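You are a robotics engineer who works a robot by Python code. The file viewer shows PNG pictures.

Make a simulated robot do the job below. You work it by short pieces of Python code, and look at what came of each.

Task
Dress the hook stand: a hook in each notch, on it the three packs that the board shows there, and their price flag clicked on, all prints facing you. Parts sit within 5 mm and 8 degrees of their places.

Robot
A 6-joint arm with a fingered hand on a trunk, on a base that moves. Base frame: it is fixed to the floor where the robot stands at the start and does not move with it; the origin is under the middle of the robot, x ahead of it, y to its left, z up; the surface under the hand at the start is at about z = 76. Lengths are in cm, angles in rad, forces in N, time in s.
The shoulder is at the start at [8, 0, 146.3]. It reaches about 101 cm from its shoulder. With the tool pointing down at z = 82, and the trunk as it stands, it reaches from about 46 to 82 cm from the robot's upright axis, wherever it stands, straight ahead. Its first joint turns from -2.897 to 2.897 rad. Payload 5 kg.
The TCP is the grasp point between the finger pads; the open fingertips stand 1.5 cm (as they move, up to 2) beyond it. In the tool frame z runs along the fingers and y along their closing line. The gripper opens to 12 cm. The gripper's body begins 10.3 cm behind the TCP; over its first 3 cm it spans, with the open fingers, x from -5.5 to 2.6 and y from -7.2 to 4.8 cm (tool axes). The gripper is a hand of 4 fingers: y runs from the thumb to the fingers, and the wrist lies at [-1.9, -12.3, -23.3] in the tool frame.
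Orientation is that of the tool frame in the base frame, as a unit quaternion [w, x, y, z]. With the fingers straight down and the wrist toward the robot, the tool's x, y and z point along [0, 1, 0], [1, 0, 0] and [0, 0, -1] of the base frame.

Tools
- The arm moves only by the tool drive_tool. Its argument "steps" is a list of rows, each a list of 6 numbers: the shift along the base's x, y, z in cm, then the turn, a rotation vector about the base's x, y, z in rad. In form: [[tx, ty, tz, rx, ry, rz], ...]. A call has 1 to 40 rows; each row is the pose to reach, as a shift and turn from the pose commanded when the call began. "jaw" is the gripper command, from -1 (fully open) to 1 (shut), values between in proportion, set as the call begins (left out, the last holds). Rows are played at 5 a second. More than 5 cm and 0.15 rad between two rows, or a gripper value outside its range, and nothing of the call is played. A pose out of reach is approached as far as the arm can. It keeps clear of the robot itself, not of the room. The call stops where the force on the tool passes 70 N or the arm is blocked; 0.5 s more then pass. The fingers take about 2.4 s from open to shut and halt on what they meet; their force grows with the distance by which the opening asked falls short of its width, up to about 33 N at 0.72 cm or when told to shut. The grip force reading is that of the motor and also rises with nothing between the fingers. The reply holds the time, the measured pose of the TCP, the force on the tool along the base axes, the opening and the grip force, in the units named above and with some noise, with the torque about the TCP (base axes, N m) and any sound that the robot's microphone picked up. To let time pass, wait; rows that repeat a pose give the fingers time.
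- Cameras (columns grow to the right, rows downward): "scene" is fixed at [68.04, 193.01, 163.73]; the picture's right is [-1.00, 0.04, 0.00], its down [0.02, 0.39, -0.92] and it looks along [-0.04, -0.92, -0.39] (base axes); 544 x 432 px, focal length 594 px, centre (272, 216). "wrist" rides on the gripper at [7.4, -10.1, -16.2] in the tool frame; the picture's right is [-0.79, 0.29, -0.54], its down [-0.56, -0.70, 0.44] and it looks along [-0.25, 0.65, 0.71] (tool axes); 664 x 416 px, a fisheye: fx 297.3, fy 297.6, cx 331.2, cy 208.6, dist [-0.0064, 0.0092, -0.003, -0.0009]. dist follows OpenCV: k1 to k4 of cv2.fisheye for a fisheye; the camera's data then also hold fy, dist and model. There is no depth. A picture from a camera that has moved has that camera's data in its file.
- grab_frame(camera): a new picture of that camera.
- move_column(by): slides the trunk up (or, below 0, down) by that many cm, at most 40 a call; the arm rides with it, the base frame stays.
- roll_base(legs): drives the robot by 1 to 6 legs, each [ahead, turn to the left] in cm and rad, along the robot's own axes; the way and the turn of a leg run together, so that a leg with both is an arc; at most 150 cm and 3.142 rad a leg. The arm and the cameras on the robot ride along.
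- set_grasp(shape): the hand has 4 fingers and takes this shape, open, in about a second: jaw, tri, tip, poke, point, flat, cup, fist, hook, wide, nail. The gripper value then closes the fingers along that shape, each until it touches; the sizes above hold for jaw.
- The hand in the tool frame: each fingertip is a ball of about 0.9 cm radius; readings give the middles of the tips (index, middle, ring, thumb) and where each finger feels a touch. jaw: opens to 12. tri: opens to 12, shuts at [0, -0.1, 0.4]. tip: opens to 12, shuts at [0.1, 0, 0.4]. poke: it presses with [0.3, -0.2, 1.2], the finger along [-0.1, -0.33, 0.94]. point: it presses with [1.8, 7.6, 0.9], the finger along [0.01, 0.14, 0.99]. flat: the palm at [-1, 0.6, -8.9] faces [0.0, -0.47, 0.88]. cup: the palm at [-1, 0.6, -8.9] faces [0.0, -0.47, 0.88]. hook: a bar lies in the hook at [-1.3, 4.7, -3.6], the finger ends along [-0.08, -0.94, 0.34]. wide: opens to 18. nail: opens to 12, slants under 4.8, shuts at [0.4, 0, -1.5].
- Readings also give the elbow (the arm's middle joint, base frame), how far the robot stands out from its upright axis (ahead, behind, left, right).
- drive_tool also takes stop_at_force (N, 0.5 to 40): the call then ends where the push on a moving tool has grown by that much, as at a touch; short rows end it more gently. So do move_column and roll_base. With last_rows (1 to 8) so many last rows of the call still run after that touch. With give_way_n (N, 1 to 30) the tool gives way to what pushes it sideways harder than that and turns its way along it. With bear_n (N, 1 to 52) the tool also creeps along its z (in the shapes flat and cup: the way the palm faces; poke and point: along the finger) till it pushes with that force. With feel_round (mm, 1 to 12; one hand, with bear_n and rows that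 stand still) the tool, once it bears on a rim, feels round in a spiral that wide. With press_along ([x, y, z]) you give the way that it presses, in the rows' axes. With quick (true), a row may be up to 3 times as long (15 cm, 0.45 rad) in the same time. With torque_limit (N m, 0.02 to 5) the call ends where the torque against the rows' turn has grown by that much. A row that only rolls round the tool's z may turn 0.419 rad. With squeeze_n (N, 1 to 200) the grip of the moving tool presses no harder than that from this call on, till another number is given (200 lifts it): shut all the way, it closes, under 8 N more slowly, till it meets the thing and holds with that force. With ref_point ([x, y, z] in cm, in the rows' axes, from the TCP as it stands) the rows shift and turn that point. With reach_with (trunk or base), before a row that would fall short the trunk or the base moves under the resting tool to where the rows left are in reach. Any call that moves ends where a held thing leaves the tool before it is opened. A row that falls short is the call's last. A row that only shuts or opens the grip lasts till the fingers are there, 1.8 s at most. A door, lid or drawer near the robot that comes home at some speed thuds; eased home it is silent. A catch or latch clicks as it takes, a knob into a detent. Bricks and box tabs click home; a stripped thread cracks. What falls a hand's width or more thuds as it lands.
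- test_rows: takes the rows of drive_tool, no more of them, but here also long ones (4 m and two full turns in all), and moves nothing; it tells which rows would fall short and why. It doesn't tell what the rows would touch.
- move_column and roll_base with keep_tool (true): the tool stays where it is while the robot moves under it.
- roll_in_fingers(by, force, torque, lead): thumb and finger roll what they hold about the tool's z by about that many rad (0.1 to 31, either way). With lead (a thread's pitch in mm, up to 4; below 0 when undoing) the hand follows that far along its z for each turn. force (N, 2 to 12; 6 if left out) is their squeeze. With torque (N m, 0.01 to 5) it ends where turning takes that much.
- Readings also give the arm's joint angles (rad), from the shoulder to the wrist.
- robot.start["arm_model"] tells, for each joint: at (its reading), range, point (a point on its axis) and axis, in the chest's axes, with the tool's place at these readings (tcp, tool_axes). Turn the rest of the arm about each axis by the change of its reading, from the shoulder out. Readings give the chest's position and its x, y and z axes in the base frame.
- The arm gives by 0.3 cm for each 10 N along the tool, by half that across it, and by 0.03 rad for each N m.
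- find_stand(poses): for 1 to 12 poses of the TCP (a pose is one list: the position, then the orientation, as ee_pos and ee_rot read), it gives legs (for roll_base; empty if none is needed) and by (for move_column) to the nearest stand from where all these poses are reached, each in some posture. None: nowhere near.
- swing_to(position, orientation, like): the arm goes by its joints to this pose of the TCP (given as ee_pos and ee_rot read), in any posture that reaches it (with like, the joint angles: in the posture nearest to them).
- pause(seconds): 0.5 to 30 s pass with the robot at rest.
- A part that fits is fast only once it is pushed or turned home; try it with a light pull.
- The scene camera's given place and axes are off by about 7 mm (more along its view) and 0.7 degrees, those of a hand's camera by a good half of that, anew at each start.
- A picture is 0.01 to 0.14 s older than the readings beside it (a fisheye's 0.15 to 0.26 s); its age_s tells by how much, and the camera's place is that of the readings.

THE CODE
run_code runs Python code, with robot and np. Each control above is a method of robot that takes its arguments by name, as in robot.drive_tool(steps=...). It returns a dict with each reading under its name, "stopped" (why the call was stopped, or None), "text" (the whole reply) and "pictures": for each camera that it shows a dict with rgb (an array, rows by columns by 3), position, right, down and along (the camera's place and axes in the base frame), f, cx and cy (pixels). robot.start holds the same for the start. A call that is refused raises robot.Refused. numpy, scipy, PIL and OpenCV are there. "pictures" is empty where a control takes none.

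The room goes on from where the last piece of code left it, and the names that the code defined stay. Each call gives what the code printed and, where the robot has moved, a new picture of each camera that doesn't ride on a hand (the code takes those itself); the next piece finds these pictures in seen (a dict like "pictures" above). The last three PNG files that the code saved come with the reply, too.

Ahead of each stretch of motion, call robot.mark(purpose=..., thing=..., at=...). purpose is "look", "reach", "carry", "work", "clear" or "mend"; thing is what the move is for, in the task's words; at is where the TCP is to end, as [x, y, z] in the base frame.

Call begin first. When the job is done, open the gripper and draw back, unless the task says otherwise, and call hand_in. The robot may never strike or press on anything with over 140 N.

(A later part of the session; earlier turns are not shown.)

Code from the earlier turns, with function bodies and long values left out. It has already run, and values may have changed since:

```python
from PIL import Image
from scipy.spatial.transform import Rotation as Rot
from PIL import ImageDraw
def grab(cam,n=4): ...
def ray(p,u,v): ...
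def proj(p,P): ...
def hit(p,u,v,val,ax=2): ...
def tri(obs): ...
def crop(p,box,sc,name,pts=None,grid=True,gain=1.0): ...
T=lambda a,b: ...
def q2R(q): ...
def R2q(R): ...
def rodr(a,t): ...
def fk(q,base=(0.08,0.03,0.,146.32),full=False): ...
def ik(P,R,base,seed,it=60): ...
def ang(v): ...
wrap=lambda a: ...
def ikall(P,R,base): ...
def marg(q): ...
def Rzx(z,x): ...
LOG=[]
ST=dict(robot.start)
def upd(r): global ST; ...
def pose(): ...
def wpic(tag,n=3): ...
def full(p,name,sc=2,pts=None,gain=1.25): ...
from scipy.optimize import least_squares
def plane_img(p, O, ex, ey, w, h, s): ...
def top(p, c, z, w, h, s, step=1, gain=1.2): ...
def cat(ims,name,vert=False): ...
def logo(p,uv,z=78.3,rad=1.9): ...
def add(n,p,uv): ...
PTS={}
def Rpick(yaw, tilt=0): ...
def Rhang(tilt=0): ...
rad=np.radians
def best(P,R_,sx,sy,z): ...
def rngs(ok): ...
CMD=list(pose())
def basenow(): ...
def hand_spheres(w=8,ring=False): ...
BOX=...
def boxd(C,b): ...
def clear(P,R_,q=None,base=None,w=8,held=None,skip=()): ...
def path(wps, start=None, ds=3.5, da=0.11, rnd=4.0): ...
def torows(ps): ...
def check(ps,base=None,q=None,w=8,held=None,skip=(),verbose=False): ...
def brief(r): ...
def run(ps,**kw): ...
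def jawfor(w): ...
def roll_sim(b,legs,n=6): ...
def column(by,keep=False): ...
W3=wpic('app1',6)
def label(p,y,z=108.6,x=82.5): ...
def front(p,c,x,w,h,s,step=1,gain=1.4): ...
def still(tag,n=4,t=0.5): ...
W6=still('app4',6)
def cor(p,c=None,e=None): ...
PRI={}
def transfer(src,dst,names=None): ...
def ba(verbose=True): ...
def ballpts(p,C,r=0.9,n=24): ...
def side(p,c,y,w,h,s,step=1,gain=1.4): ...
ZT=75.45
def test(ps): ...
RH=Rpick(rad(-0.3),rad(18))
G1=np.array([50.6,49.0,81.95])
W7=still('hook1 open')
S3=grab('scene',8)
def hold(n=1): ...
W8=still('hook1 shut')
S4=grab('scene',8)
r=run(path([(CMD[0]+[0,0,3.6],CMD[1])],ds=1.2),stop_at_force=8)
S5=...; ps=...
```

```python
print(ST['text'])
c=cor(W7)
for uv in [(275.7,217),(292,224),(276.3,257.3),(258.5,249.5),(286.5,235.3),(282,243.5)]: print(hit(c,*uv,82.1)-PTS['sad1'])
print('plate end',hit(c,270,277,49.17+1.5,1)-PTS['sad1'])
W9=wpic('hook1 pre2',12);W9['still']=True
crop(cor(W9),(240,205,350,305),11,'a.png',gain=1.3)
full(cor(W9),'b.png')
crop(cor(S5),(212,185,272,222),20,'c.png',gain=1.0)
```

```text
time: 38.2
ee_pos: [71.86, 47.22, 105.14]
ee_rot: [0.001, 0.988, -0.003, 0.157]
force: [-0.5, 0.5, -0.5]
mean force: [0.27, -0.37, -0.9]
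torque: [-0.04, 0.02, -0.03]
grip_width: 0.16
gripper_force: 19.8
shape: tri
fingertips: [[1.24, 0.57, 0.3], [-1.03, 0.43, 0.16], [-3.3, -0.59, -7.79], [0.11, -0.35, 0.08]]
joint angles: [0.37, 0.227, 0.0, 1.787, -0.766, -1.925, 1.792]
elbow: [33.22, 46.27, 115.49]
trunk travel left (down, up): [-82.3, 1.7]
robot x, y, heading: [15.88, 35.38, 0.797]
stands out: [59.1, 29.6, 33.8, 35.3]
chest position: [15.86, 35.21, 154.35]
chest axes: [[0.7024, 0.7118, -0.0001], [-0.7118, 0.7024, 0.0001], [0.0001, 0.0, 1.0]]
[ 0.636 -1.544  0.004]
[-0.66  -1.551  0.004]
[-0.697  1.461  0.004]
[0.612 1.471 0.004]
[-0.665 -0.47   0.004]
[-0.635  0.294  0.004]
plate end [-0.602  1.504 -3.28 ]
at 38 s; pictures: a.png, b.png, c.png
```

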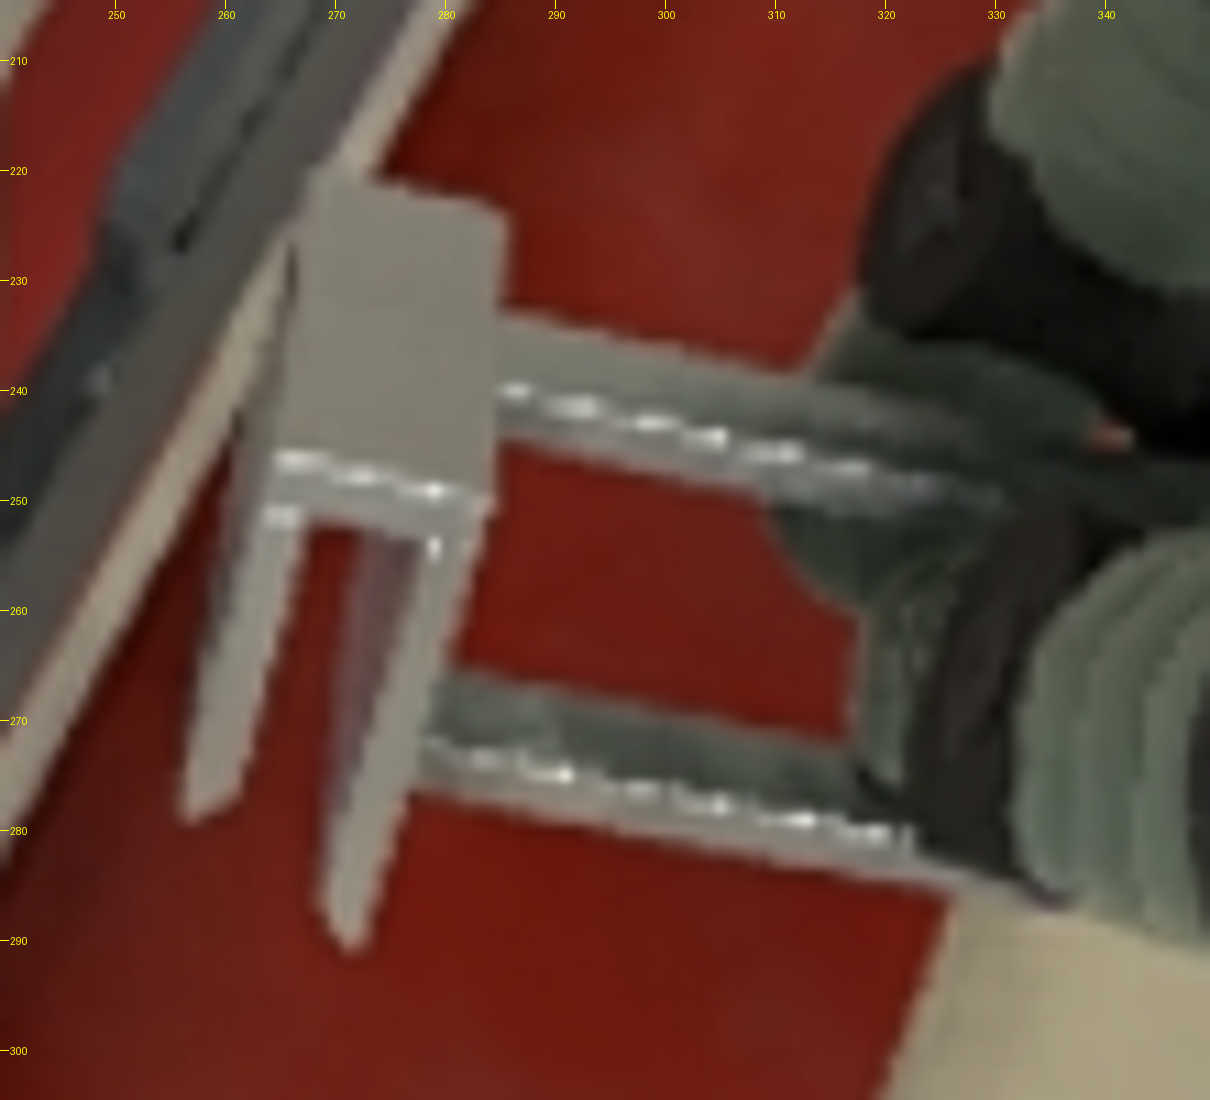

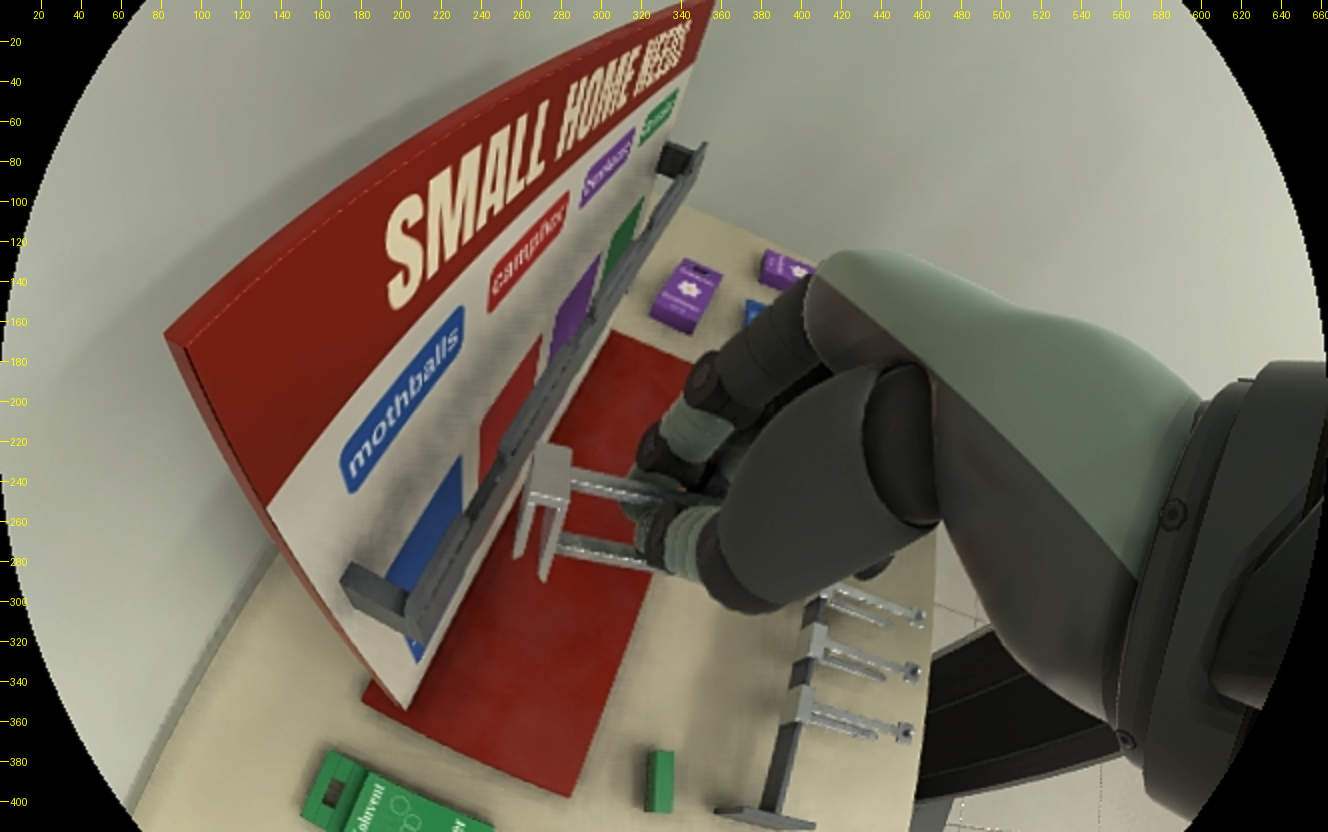

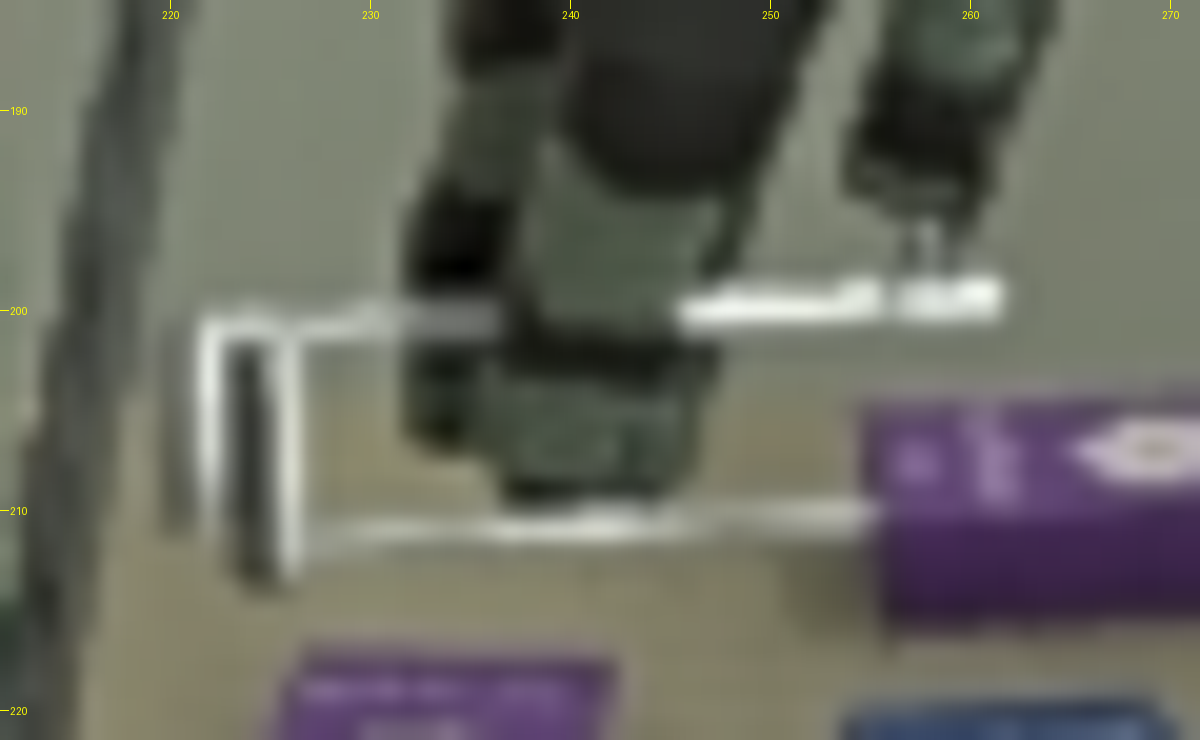

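```python
def fitpose(obs,X0,R0,extra0=(),lines=()):
    # obs: (picture, point or f(extra), uv, sd); lines: (picture, f(extra)->(a,b), uv)
    def res(x):
        R_=Rot.from_rotvec(x[3:6]).as_matrix()@R0;e=x[6:];r=[]
        for p,m,uv,s in obs: r+=list((proj(p,x[:3]+R_@np.array(m(e) if callable(m) else m,float))-uv)/s)
        for p,m,uv in lines:
            a,b=m(e) if callable(m) else m;a=x[:3]+R_@np.array(a,float);b=x[:3]+R_@np.array(b,float)
            n=np.cross(a-p['position'],b-p['position']);n/=np.linalg.norm(n);r.append(n@ray(p,*uv)*p['f']/.5)
        return np.r_[r,(e-np.array(extra0))/0.5]
    o=least_squares(res,np.r_[X0,0,0,0,extra0]);sd=np.sqrt(np.diag(np.linalg.inv(o.jac.T@o.jac)))
    R_=Rot.from_rotvec(o.x[3:6]).as_matrix()@R0
    print('pos',o.x[:3].round(2),'rot deg',np.degrees(Rot.from_matrix(R_).as_rotvec()).round(1),'extra',o.x[6:].round(2),'sd',sd.round(2),'\nres',o.fun.round(1))
    return o.x[:3],R_,o.x[6:]
c=cor(W9);s=cor(S5)
obs=[(c,(.65,-1.5,0),(268,219.7),.7),(c,(-.65,-1.5,0),(286,223.5),.5),(c,(-.65,1.5,0),(284.3,249.8),.5),(c,(.65,1.5,0),(264.5,245.8),.5),
 (c,lambda e:(.65,1.5,-e[0]),(255.8,279.5),.5),(c,lambda e:(-.65,1.5,-e[1]),(272.5,291.3),.5),(c,(-.65,.4,0),(285,239.7),.7),
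 (s,(-9.7,0,.8),(258,196),1),(s,(-10.4,1,-.15),(261.3,199.5),.7),(s,(.65,1.5,0),(221.5,200.5),.6),(s,lambda e:(-.65,1.5,-e[1]),(226.5,213.7),.7)]
lines=[(c,((0,.4,0),(-5,.4,0)),(324,248.7)),(c,((0,-.4,0),(-5,-.4,0)),(310,238.7)),(c,lambda e:((0,e[3],-e[2]),(-5,e[3],-e[2])),(279,272)),(c,lambda e:((0,e[3],-e[2]),(-5,e[3],-e[2])),(320,280.5)),
 (c,lambda e:((0,-e[3],-e[2]),(-5,-e[3],-e[2])),(300,268.5)),(c,lambda e:((0,e[3],-e[2]-e[4]),(-5,e[3],-e[2]-e[4])),(300,280.8))]
HP,HR,ex=fitpose(obs,[76.3,47,106],np.eye(3),(2.8,3.4,3,.4,.4),lines)
print('in tool',W9['R'].T@(HP-W9['P']))
# rail lines from this picture
cat([front(cor(W9),(42,101),78.55,26,8,48,gain=1.7),front(cor(W3),(42,101),78.55,26,8,48,gain=1.7),front(cor(W6),(42,101),78.55,26,8,48,gain=1.7)],'a.png',True)
```

```text
pos [ 76.02  47.66 106.38] rot deg [23.4 -0.9 15.7] extra [2.92 3.68 2.79 0.43 0.41] sd [0.02 0.07 0.11 0.01 0.01 0.01 0.06 0.06 0.05 0.03 0.06] 
res [-0.1 -0.  -0.   1.   0.8  0.8 -1.  -0.5 -0.5 -0.1 -0.6 -0.5  0.3  0.1  0.8  0.1  1.8 -0.1  1.2 -0.1  1.9  1.   0.7  0.6 -0.5  0.5 -0.   0.   0.2
  0.6 -0.4  0.1  0. ]
in tool [ 4.338 -0.468  0.109]
at 38 s; pictures: a.png
```

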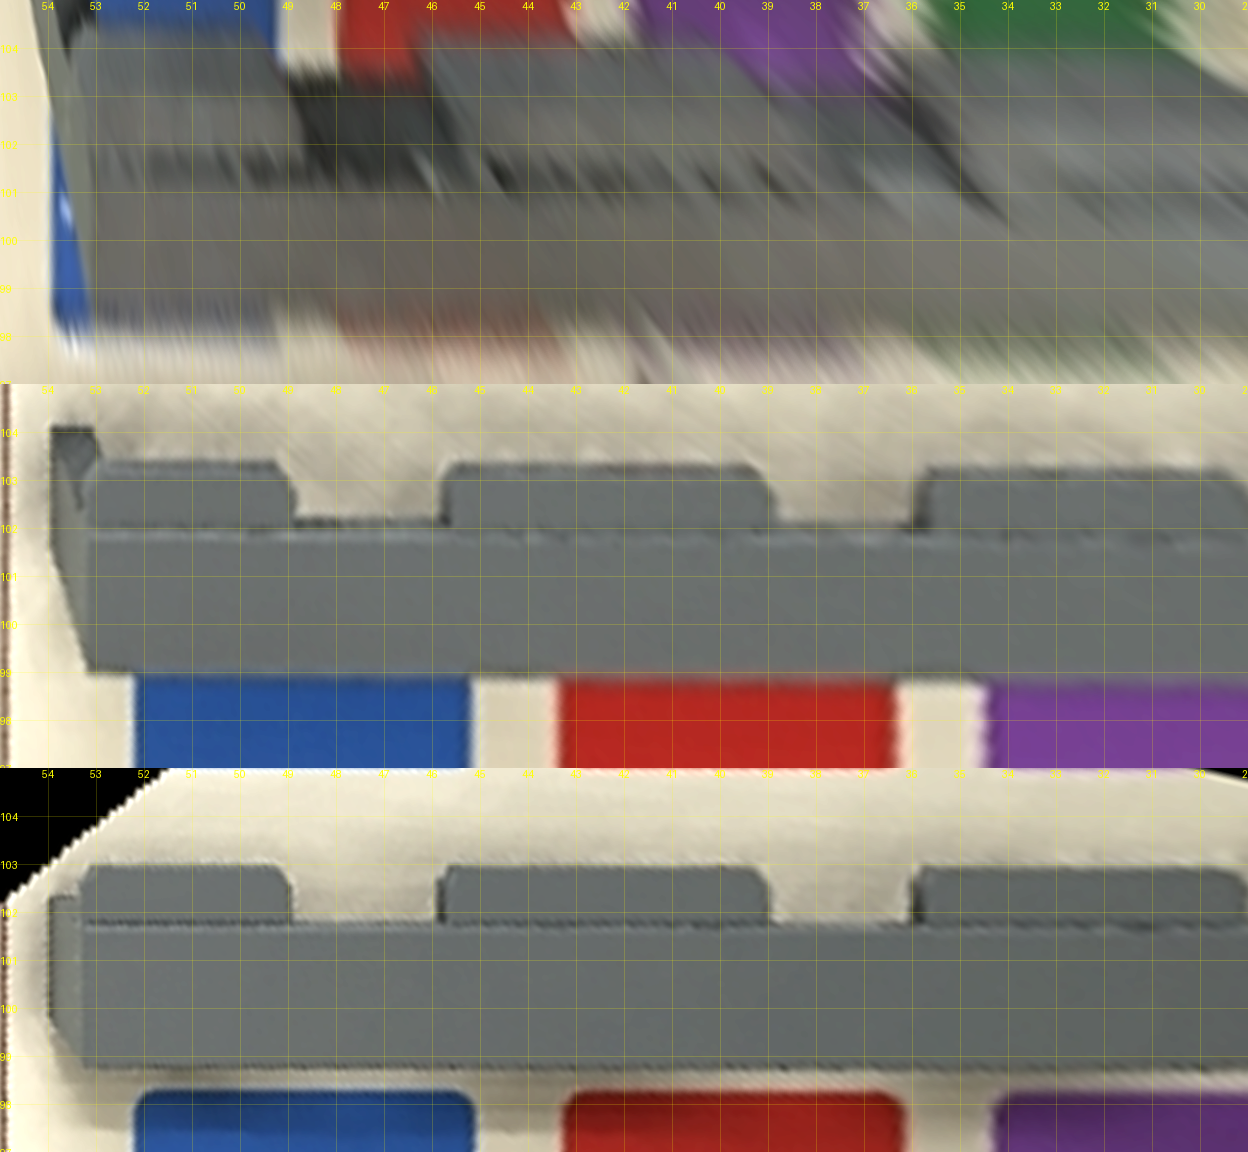

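```python
def place_pose(HP,HR,Pt,Rt,frac=1.0):
    # commanded tool pose that brings a held thing, now at HP,HR, to Pt,Rt
    dR=Rot.from_rotvec(Rot.from_matrix(Rt@HR.T).as_rotvec()*frac).as_matrix()
    return np.asarray(Pt,float)+dR@(CMD[0]-HP),dR@CMD[1]
RS=rodr([0,0,1],rad(-0.4))
for fr in (1,.7):
  for z in (154.35,156):
    a=place_pose(HP,HR,[77,47.15,106],RS,fr);b2=place_pose(HP,HR,[78.75,47.15,105.2],RS,fr);c2=place_pose(HP,HR,[78.75,47.15,102.1],RS,fr)
    print(a[0],c2[0]);ps=path([a,b2,c2]);check(ps,basenow()[:3]+(z,),w=1,skip=('rail',))
```

```text
[ 72.858  47.125 104.835] [ 74.608  47.125 100.935]
7 rows; margin (-0.04, 'j', 5, 'row', 4) clear (6.2, 'board', 'thumb', 5) maxstep 0.15 q [ 0.28  0.5   0.    1.04 -1.04 -1.99  2.21]
[ 72.858  47.125 104.835] [ 74.608  47.125 100.935]
7 rows; margin (-0.01, 'j', 5, 'row', 4) clear (6.2, 'board', 'thumb', 5) maxstep 0.16 q [ 0.28  0.51  0.    0.97 -1.02 -1.96  2.26]
[ 72.875  46.922 104.798] [ 74.625  46.922 100.898]
6 rows; margin (0.02, 'j', 5, 'row', 3) clear (6.1, 'board', 'tip', 4) maxstep 0.12 q [ 0.3   0.41  0.    1.26 -0.98 -1.94  2.09]
[ 72.875  46.922 104.798] [ 74.625  46.922 100.898]
6 rows; margin (0.04, 'j', 5, 'row', 2) clear (6.1, 'board', 'tip', 4) maxstep 0.12 q [ 0.3   0.41  0.    1.21 -0.96 -1.91  2.13]
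at 38 s; pictures: none, as the robot has not moved
```

```python
robot.mark(purpose='mend',thing='hook 1',at=[72.9,46.9,104.8])
a=place_pose(HP,HR,[77,47.15,106],RS,.7)
run(path([a],da=0.07))
W10=still('hook1 lev',8);S6=grab('scene',8);print(ST['fingertips'],ST.get('touch'),ST['joint angles'])
crop(cor(W10),(220,185,350,305),10,'a.png',gain=1.3)
crop(cor(S6),(200,185,272,232),17,'c.png',gain=1.1)
```

```text
ee_pos=[72.68, 46.93, 104.84] force=[-0.5, -0.8, 0.0] torque=[0.03, 0.03, 0.03] grip_width=0.16 gripper_force=19.4  {"joints allow a turn about the tool's z of": [0.0, -3.665]}
  err [-0.19  0.01  0.04] [ 0.028 -0.003  0.025]
hook1 lev pos [72.7, 46.94, 104.8] F [-0.8, 0.1, -0.8] T [-0.02, -0.01, 0.01] w 0.16
[[1.24, 0.57, 0.3], [-1.03, 0.43, 0.16], [-3.3, -0.59, -7.79], [0.11, -0.35, 0.08]] None [0.291, 0.356, 0.0, 1.47, -1.005, -2.012, 1.957]
at 40 s; pictures: scene, a.png, c.png
```

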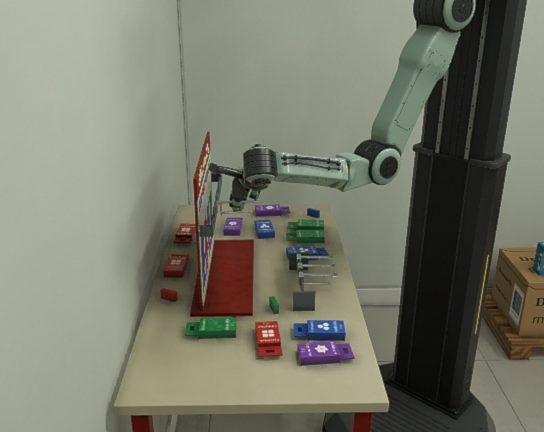

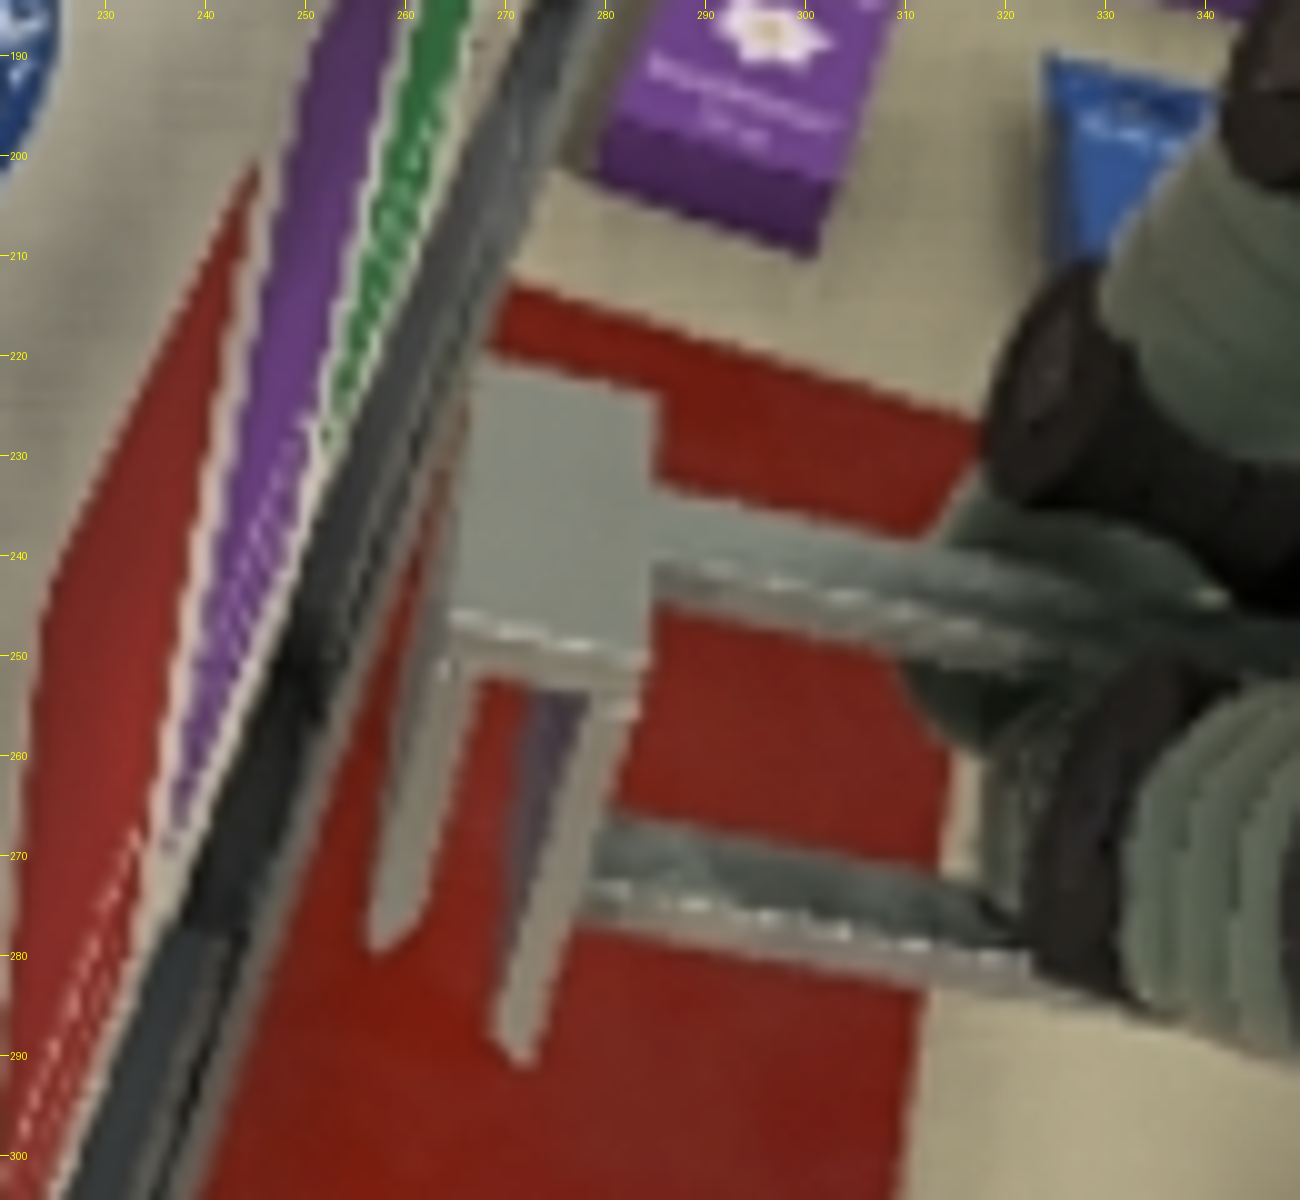

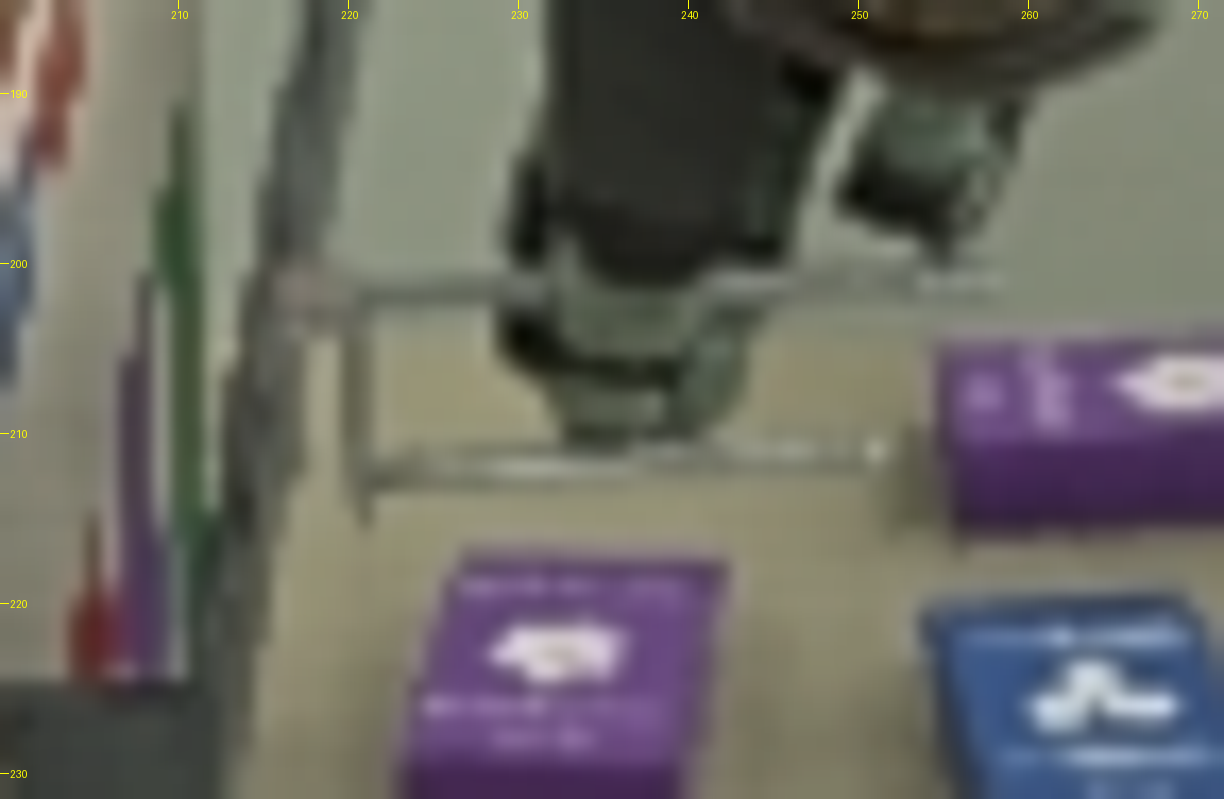

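```python
HT=W9['R'].T@(HP-W9['P']),W9['R'].T@HR     # hook in tool
def tool_for(Pt,Rt,HT): R_=Rt@HT[1].T;return np.asarray(Pt,float)-R_@HT[0],R_
tg=[tool_for(P,RS,HT) for P in ([77,47.15,106],[78.75,47.15,105.2],[78.75,47.15,102.1])]
def margs(P,R_,b): 
    qs=[q for q in ikall(P,R_,b) if q[5]<0];return (round(float(marg(qs[0])),2),round(float(qs[0][3]),2)) if qs else None
for legs in ([[0,0]],[[4,0]],[[8,0]],[[0,.4]],[[4,.3]],[[-4,0]],[[-4,.4]],[[8,.3]]):
    for z in (154.35,156):
        bb=roll_sim(basenow()[:3]+(z,),legs)[-1]
        print(legs,z,np.round([bb[0]+8*np.cos(bb[2]),bb[1]+8*np.sin(bb[2])],1),[margs(*t,bb) for t in tg],margs(*pose(),bb))
```

```text
[[0, 0]] 154.35 [21.3 40.9] [(-0.07, 1.23), (-0.04, 1.13), (0.01, 1.02)] (-0.01, 1.46)
[[0, 0]] 156 [21.3 40.9] [(-0.05, 1.18), (-0.01, 1.08), (0.04, 0.96)] (0.02, 1.42)
[[4, 0]] 154.35 [24.2 43.8] [(-0.08, 1.4), (-0.05, 1.31), (-0.01, 1.21)] (-0.01, 1.6)
[[4, 0]] 156 [24.2 43.8] [(-0.06, 1.35), (-0.03, 1.26), (0.02, 1.16)] (0.01, 1.56)
[[8, 0]] 154.35 [27.  46.6] [(-0.08, 1.54), (-0.05, 1.46), (-0.01, 1.37)] (-0.01, 1.73)
[[8, 0]] 156 [27.  46.6] [(-0.06, 1.49), (-0.03, 1.42), (0.01, 1.32)] (0.02, 1.69)
[[0, 0.4]] 154.35 [18.7 42.7] [(-0.02, 1.16), (0.02, 1.05), (0.07, 0.93)] (0.05, 1.4)
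[[0, 0.4]] 156 [18.7 42.7] [(0.01, 1.11), (0.05, 0.99), (0.1, 0.86)] (0.07, 1.36)
[[4, 0.3]] 154.35 [21.8 45.5] [(-0.03, 1.34), (0.01, 1.25), (0.05, 1.15)] (0.04, 1.56)
[[4, 0.3]] 156 [21.8 45.5] [(-0.01, 1.3), (0.03, 1.2), (0.07, 1.09)] (0.07, 1.52)
[[-4, 0]] 154.35 [18.5 38.1] [(-0.05, 1.03), (-0.0, 0.91), (0.06, 0.77)] (0.01, 1.3)
[[-4, 0]] 156 [18.5 38.1] [(-0.02, 0.97), (0.03, 0.84), (0.1, 0.67)] (0.04, 1.26)
[[-4, 0.4]] 154.35 [16.5 39.3] [(-0.01, 0.96), (0.04, 0.83), (0.11, 0.66)] (0.05, 1.25)
[[-4, 0.4]] 156 [16.5 39.3] [(0.02, 0.9), (0.08, 0.75), (0.16, 0.54)] (0.08, 1.21)
[[8, 0.3]] 154.35 [24.1 48.8] [(-0.01, 1.48), (0.02, 1.4), (0.06, 1.31)] (0.06, 1.67)
[[8, 0.3]] 156 [24.1 48.8] [(0.01, 1.44), (0.04, 1.35), (0.08, 1.25)] (0.08, 1.63)
at 40 s; pictures: none, as the robot has not moved
```

```python
def wire(p,box,sc,name,segs,gain=1.3):
    crop(p,box,sc,name,gain=gain);im=Image.open(name).convert('RGB');d=ImageDraw.Draw(im)
    for a,b,col in segs:
        uv=(proj(p,np.linspace(a,b,8))-box[:2]+.5)*sc;d.line([tuple(u) for u in uv],fill=col,width=1)
    im.save(name)
def boxsegs(lo,hi,P=np.zeros(3),R_=np.eye(3),col='cyan'):
    out=[];lo=np.array(lo,float);hi=np.array(hi,float)
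    for k in range(3):
        i,j=[a for a in range(3) if a!=k]
        for u in (lo[i],hi[i]):
            for v in (lo[j],hi[j]):
                a=np.zeros(3);a[i]=u;a[j]=v;b=a.copy();a[k]=lo[k];b[k]=hi[k];out.append((P+R_@a,P+R_@b,col))
    return out
def hooksegs(P,R_,col='yellow'):
    return boxsegs([-.65,-1.5,-3.68],[-.37,1.5,0],P,R_,col)+boxsegs([.37,-1.5,-2.92],[.65,1.5,0],P,R_,col)+boxsegs([-10.4,-.4,-.4],[-.65,.4,0],P,R_,col)+boxsegs([-8.7,-.4,-3.2],[-.65,.4,-2.8],P,R_,col)
RAIL=np.array([78.62,32.12,101.8])  # middle of the rail's top
def notch(k): return RAIL+RS@np.array([0,15-10*k,0])
def railsegs(col='cyan'):
    s=boxsegs([-.3,-21,-3],[.3,21,0],RAIL,RS,col)
    for k in range(4): s+=boxsegs([-.3,-1.7,0],[.3,1.7,.01],notch(k),RS,'magenta')
    return s
robot.mark(purpose='carry',thing='hook 1',at=[74.5,47.1,105])
column(1.6,True)
CMD[:]=pose()
run(path([tool_for(notch(0)+[-.15,0,4.3],RS,HT)],da=0.06))
W11=still('hook1 over',8);print(ST['joint angles'])
hp=W11['P']+W11['R']@HT[0];hr=W11['R']@HT[1];print(hp,np.degrees(Rot.from_matrix(hr).as_rotvec()))
wire(cor(W11),(220,195,330,335),9,'a.png',railsegs()+hooksegs(hp,hr))
wire(cor(W10),(200,195,310,345),8,'b.png',railsegs(),gain=1.8)
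wire(cor(W9),(185,195,295,335),8,'c.png',railsegs(),gain=1.8)
```

```text
ee_pos=[72.7, 46.93, 104.82] force=[0.5, -0.6, -0.6] torque=[-0.03, 0.03, -0.01] grip_width=0.16 gripper_force=19.7  
  chest [15.73, 35.22, 155.91]
ee_pos=[73.83, 46.96, 104.7] force=[-0.5, 0.6, -0.8] torque=[-0.03, 0.03, 0.02] grip_width=0.16 gripper_force=19.9  {'out of reach, approached as far as the arm can': 'row 4 (row 4: joint 5 at its end (1 is at the shoulder); short by 0.4 cm and 0.035 rad)', "joints allow a turn about the tool's z of": [0.0, -3.84]}
  off target [-0.537 -0.421 -0.271] [ 0.052 -0.008  0.046]
hook1 over pos [73.84, 46.97, 104.71] F [-1.3, 0.9, -0.9] T [0.0, -0.01, -0.04] w 0.16
[0.279, 0.429, 0.0, 1.257, -1.052, -2.009, 2.075]
[ 78.049  46.85  105.86 ] [ 2.969 -0.405  2.324]
at 43 s; pictures: scene, a.png, b.png, c.png
```

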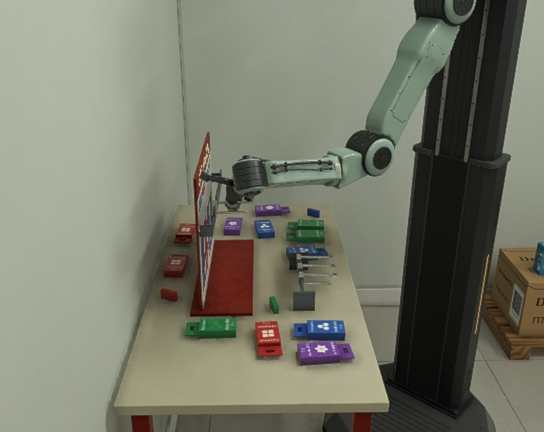

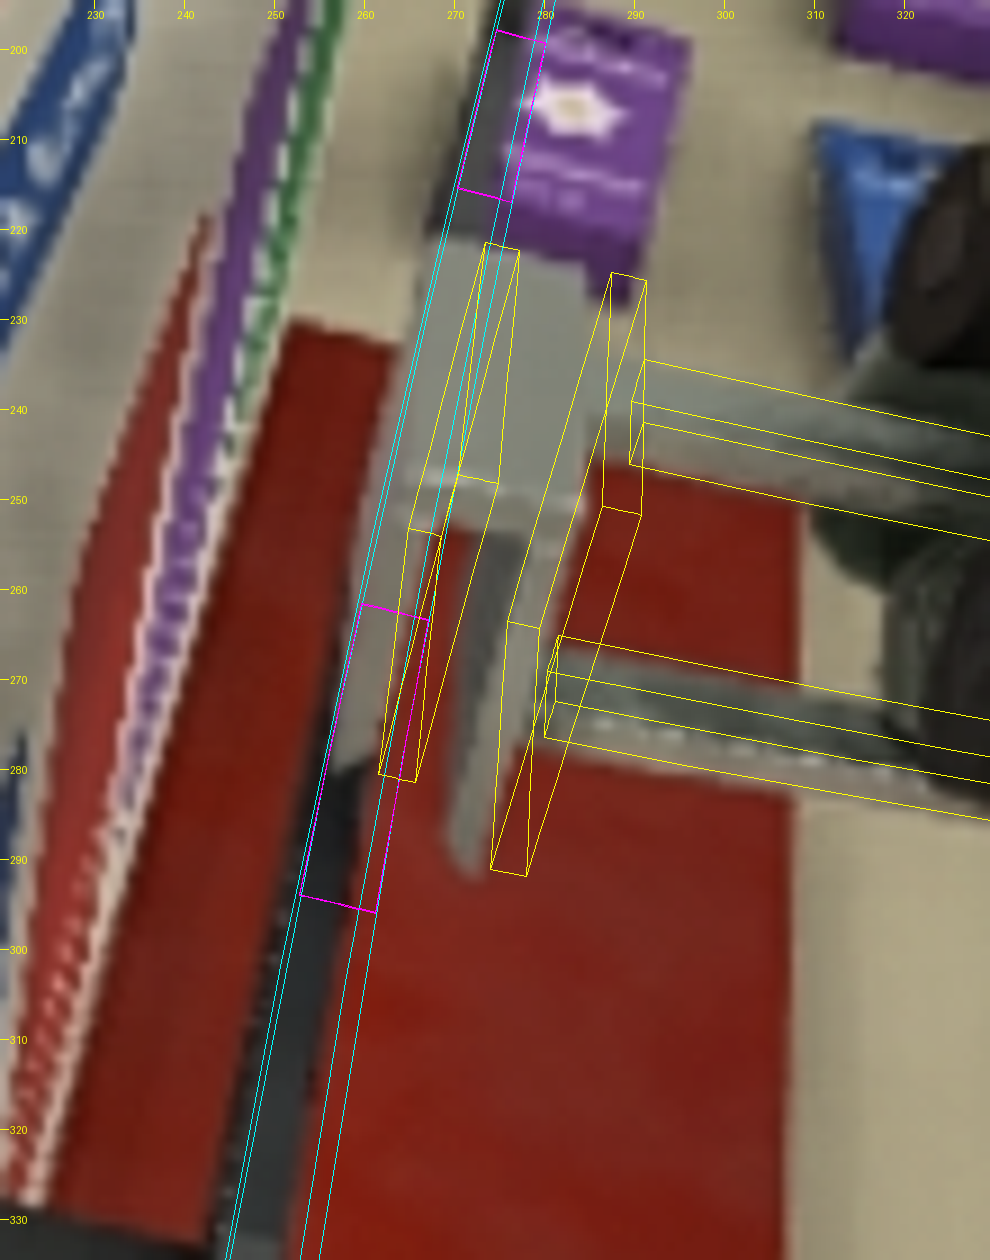

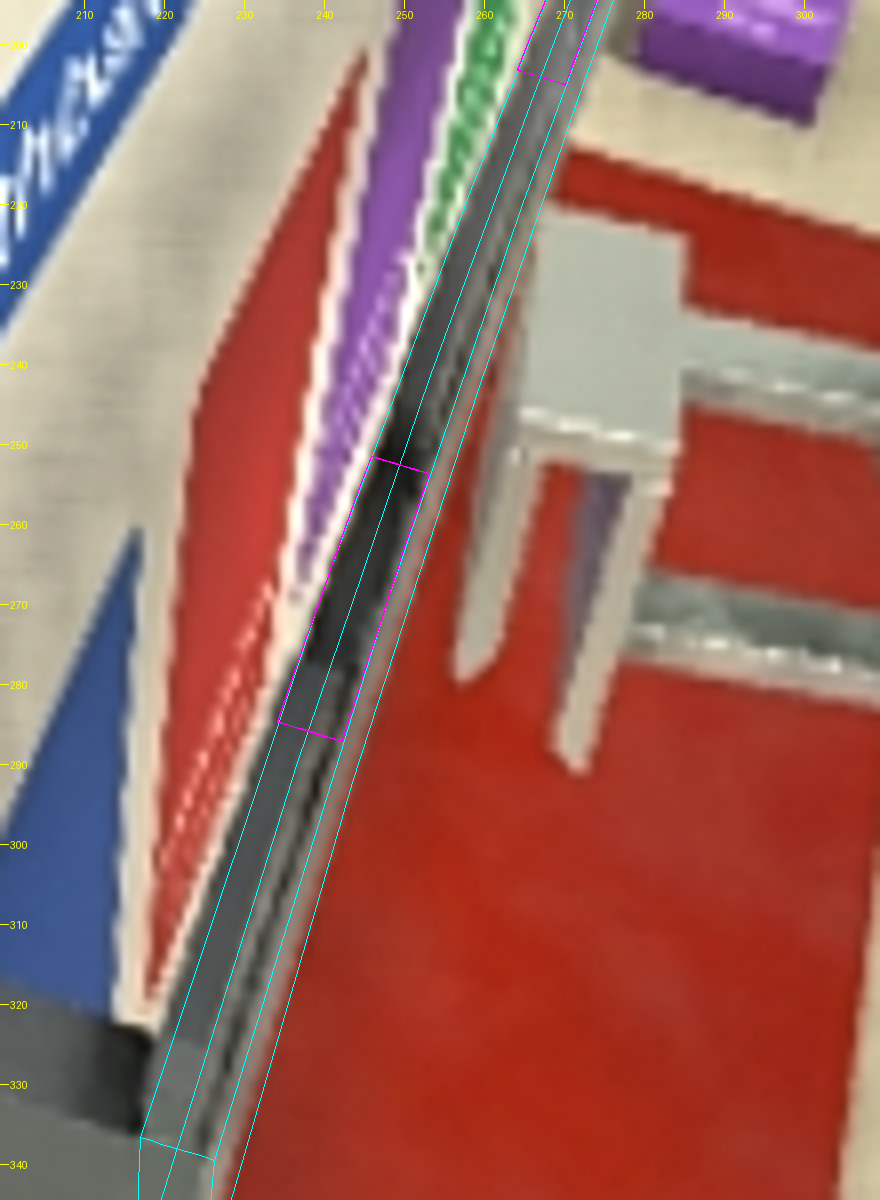

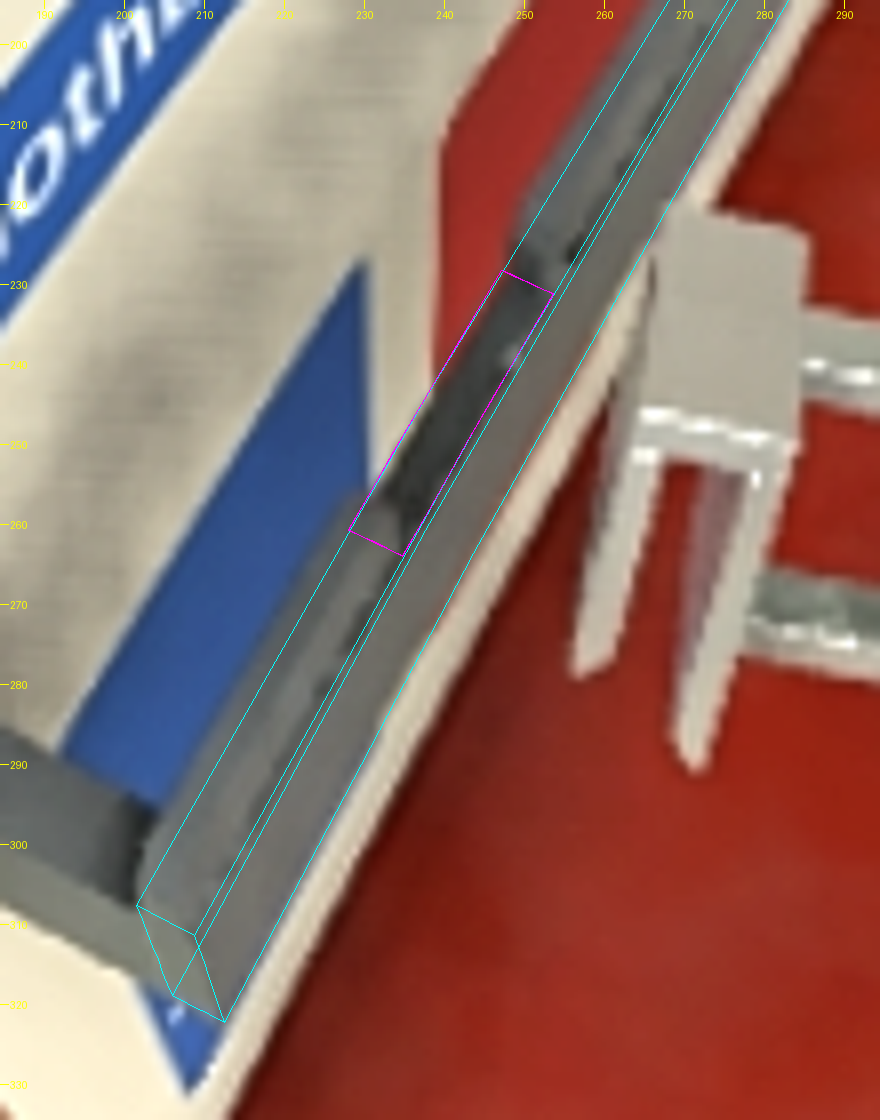

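```python
def incam(p,P,R_): 
    Rc=np.array([p['right'],p['down'],p['along']]).T;return Rc.T@(P-p['position']),Rc.T@R_
def fromcam(p,T):
    Rc=np.array([p['right'],p['down'],p['along']]).T;return p['position']+Rc@T[0],Rc@T[1]
HC=incam(cor(W9),HP,HR)
print(fromcam(cor(W11),HC)[0])
CMD[:]=pose()
P0,R0=CMD
robot.mark(purpose='carry',thing='hook 1',at=[74.3,47.1,101.2])
r=run([(P0+[.45,.15,-.1],R0),(P0+[.48,.15,-.7],R0),(P0+[.48,.15,-1.6],R0)],stop_at_force=3)
W12=still('hook1 in',6);print(ST['joint angles'],ST['mean force'],ST.get('touch'))
hp,hr=fromcam(cor(W12),HC);print(hp,np.degrees(Rot.from_matrix(hr).as_rotvec()))
wire(cor(W12),(220,195,330,335),9,'a.png',railsegs()+hooksegs(hp,hr))
crop(cor(W12),(220,195,330,335),9,'b.png',gain=1.6)
```

```text
[ 78.458  47.001 105.994]
ee_pos=[74.33, 47.08, 103.22] force=[-1.0, 0.1, -0.4] torque=[0.01, 0.02, -0.03] grip_width=0.16 gripper_force=19.9  {"joints allow a turn about the tool's z of": [0.0, -3.84]}
  err [ 0.01 -0.04  0.11] [-0.002 -0.    -0.002]
hook1 in pos [74.35, 47.05, 103.22] F [-0.4, -0.2, -0.4] T [0.02, 0.01, -0.05] w 0.16
[0.281, 0.44, 0.0, 1.192, -1.031, -1.981, 2.124] [-1.11, 0.38, -0.78] None
[ 78.823  47.191 104.395] [ 3.054 -0.427  2.135]
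at 44 s; pictures: scene, a.png, b.png
```

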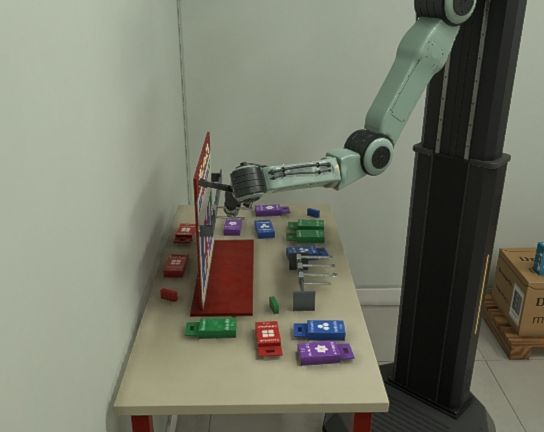

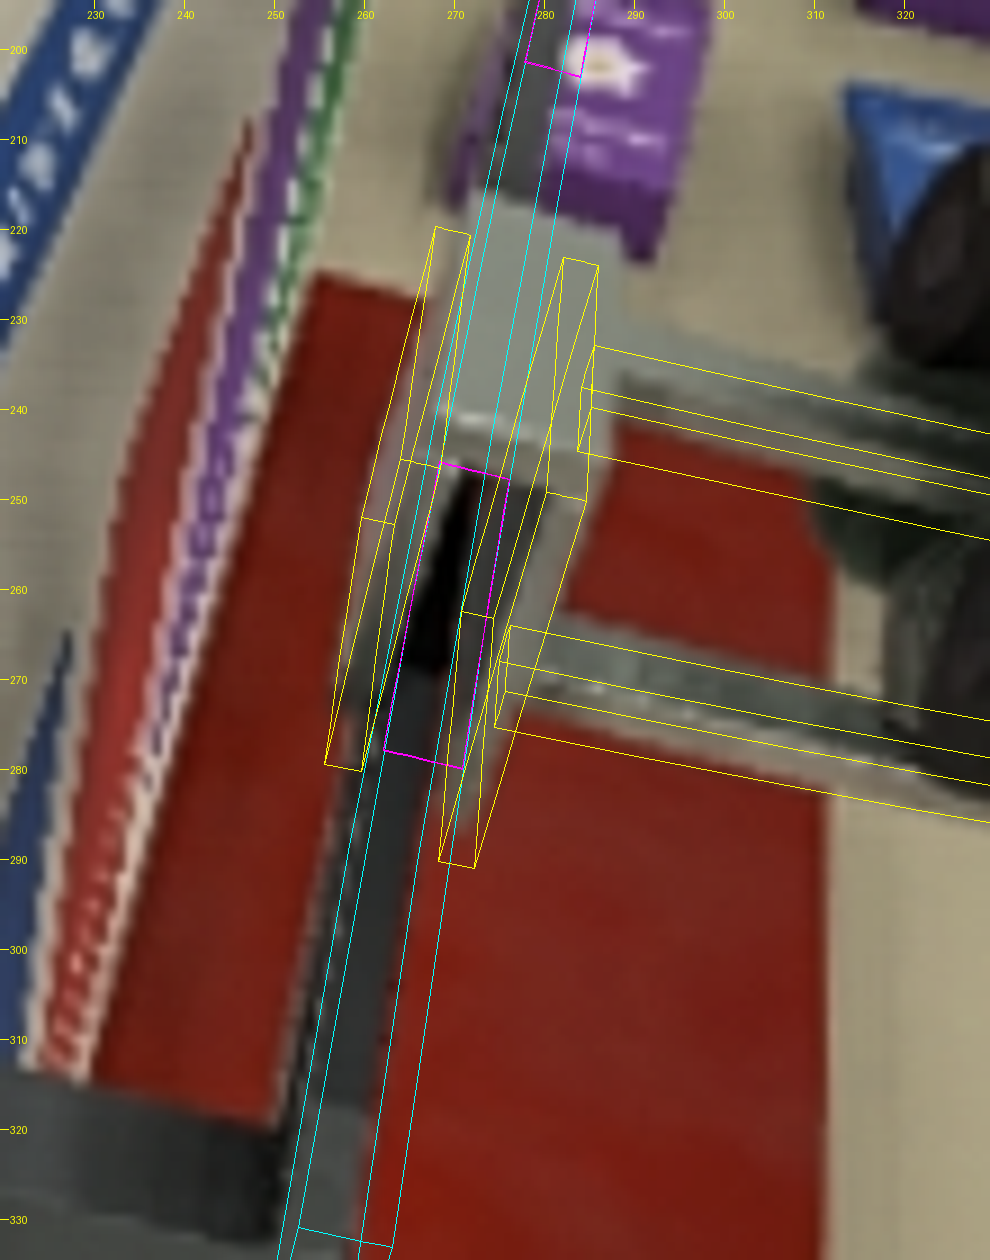

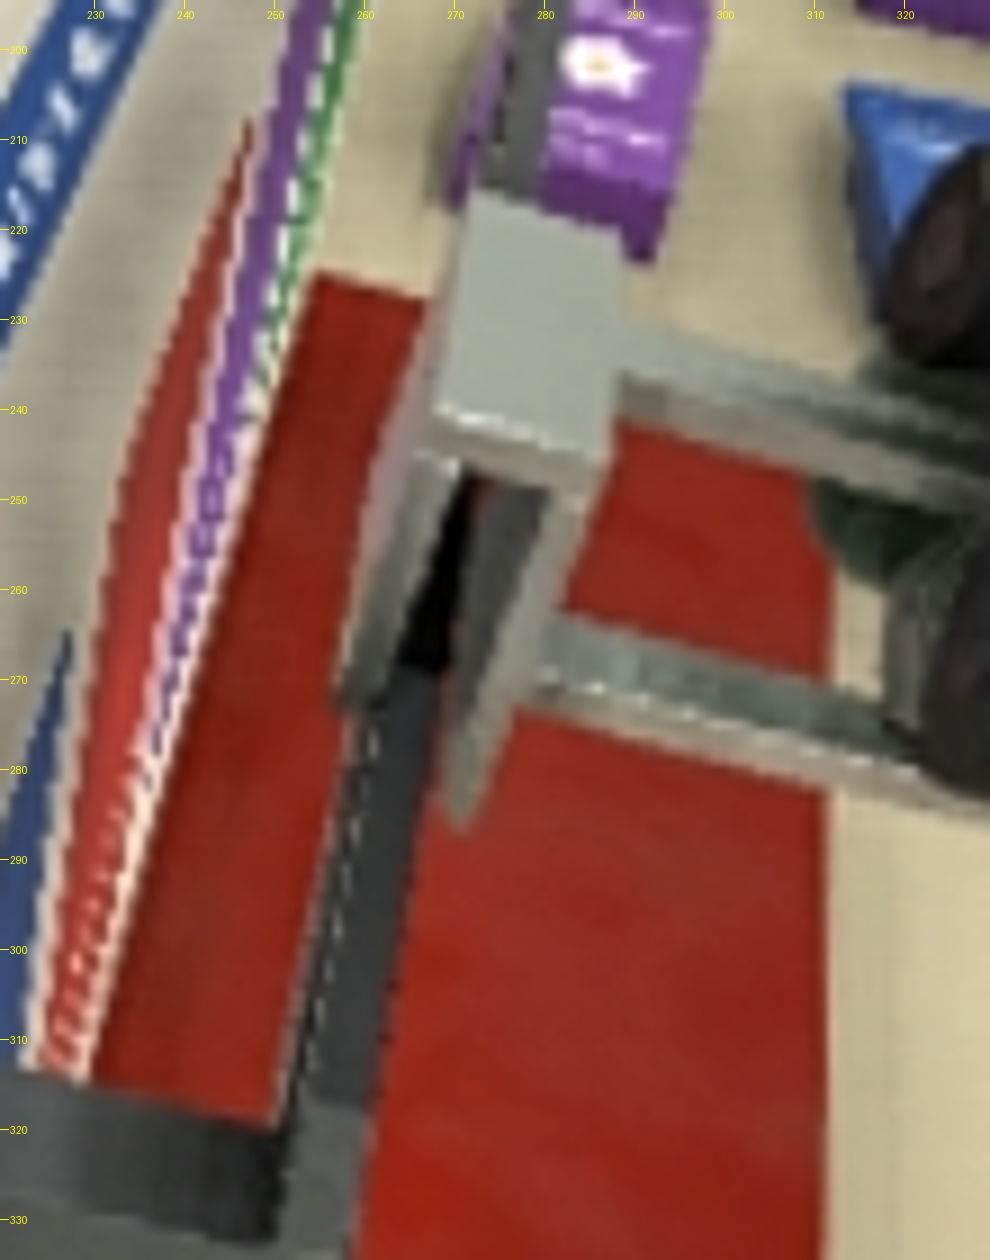

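```python
S7=grab('scene',10)
c=cor(W12)
obs=[(c,(.65,-1.5,0),(271.7,215.3),.5),(c,(-.65,-1.5,0),(289,220),.5),(c,(-.65,1.5,0),(287.7,244.5),.5),(c,(.65,1.5,0),(268,239.5),.5),
 (c,(.65,1.5,-2.92),(257,274.3),.8),(c,(-.65,1.5,-3.68),(271.7,287.5),.5)]
lines=[(c,((0,-.4,0),(-5,-.4,0)),(315,238)),(c,((0,.4,-.4),(-5,.4,-.4)),(305,246.3)),(c,((0,.43,-2.8),(-5,.43,-2.8)),(280,269.5)),(c,((0,.43,-2.8),(-5,.43,-2.8)),(320,280.3))]
hp2,hr2,_=fitpose(obs,hp,hr,(),lines)
wire(c,(235,205,305,305),12,'a.png',railsegs()+hooksegs(hp2,hr2),gain=1.8)
crop(cor(S7),(196,190,266,235),17,'b.png',gain=1.3)
for uv in [(267.2,280),(264,298),(260.5,316),(281.3,203)]: print(hit(c,*uv,103.0))
```

```text
pos [ 78.67  47.06 104.73] rot deg [ 5.3 -4.3  1. ] extra [] sd [0.02 0.11 0.09 0.01 0.01 0.01] 
res [-0.3  0.4  0.6  2.2  0.8  1.5 -0.5 -0.7 -1.7 -0.1 -0.6 -0.1  1.7  0.6  0.3  0.6]
[ 78.768  50.054 103.   ]
[ 78.79  51.52 103.  ]
[ 78.834  52.845 103.   ]
[ 78.714  40.921 103.   ]
at 44 s; pictures: a.png, b.png
```

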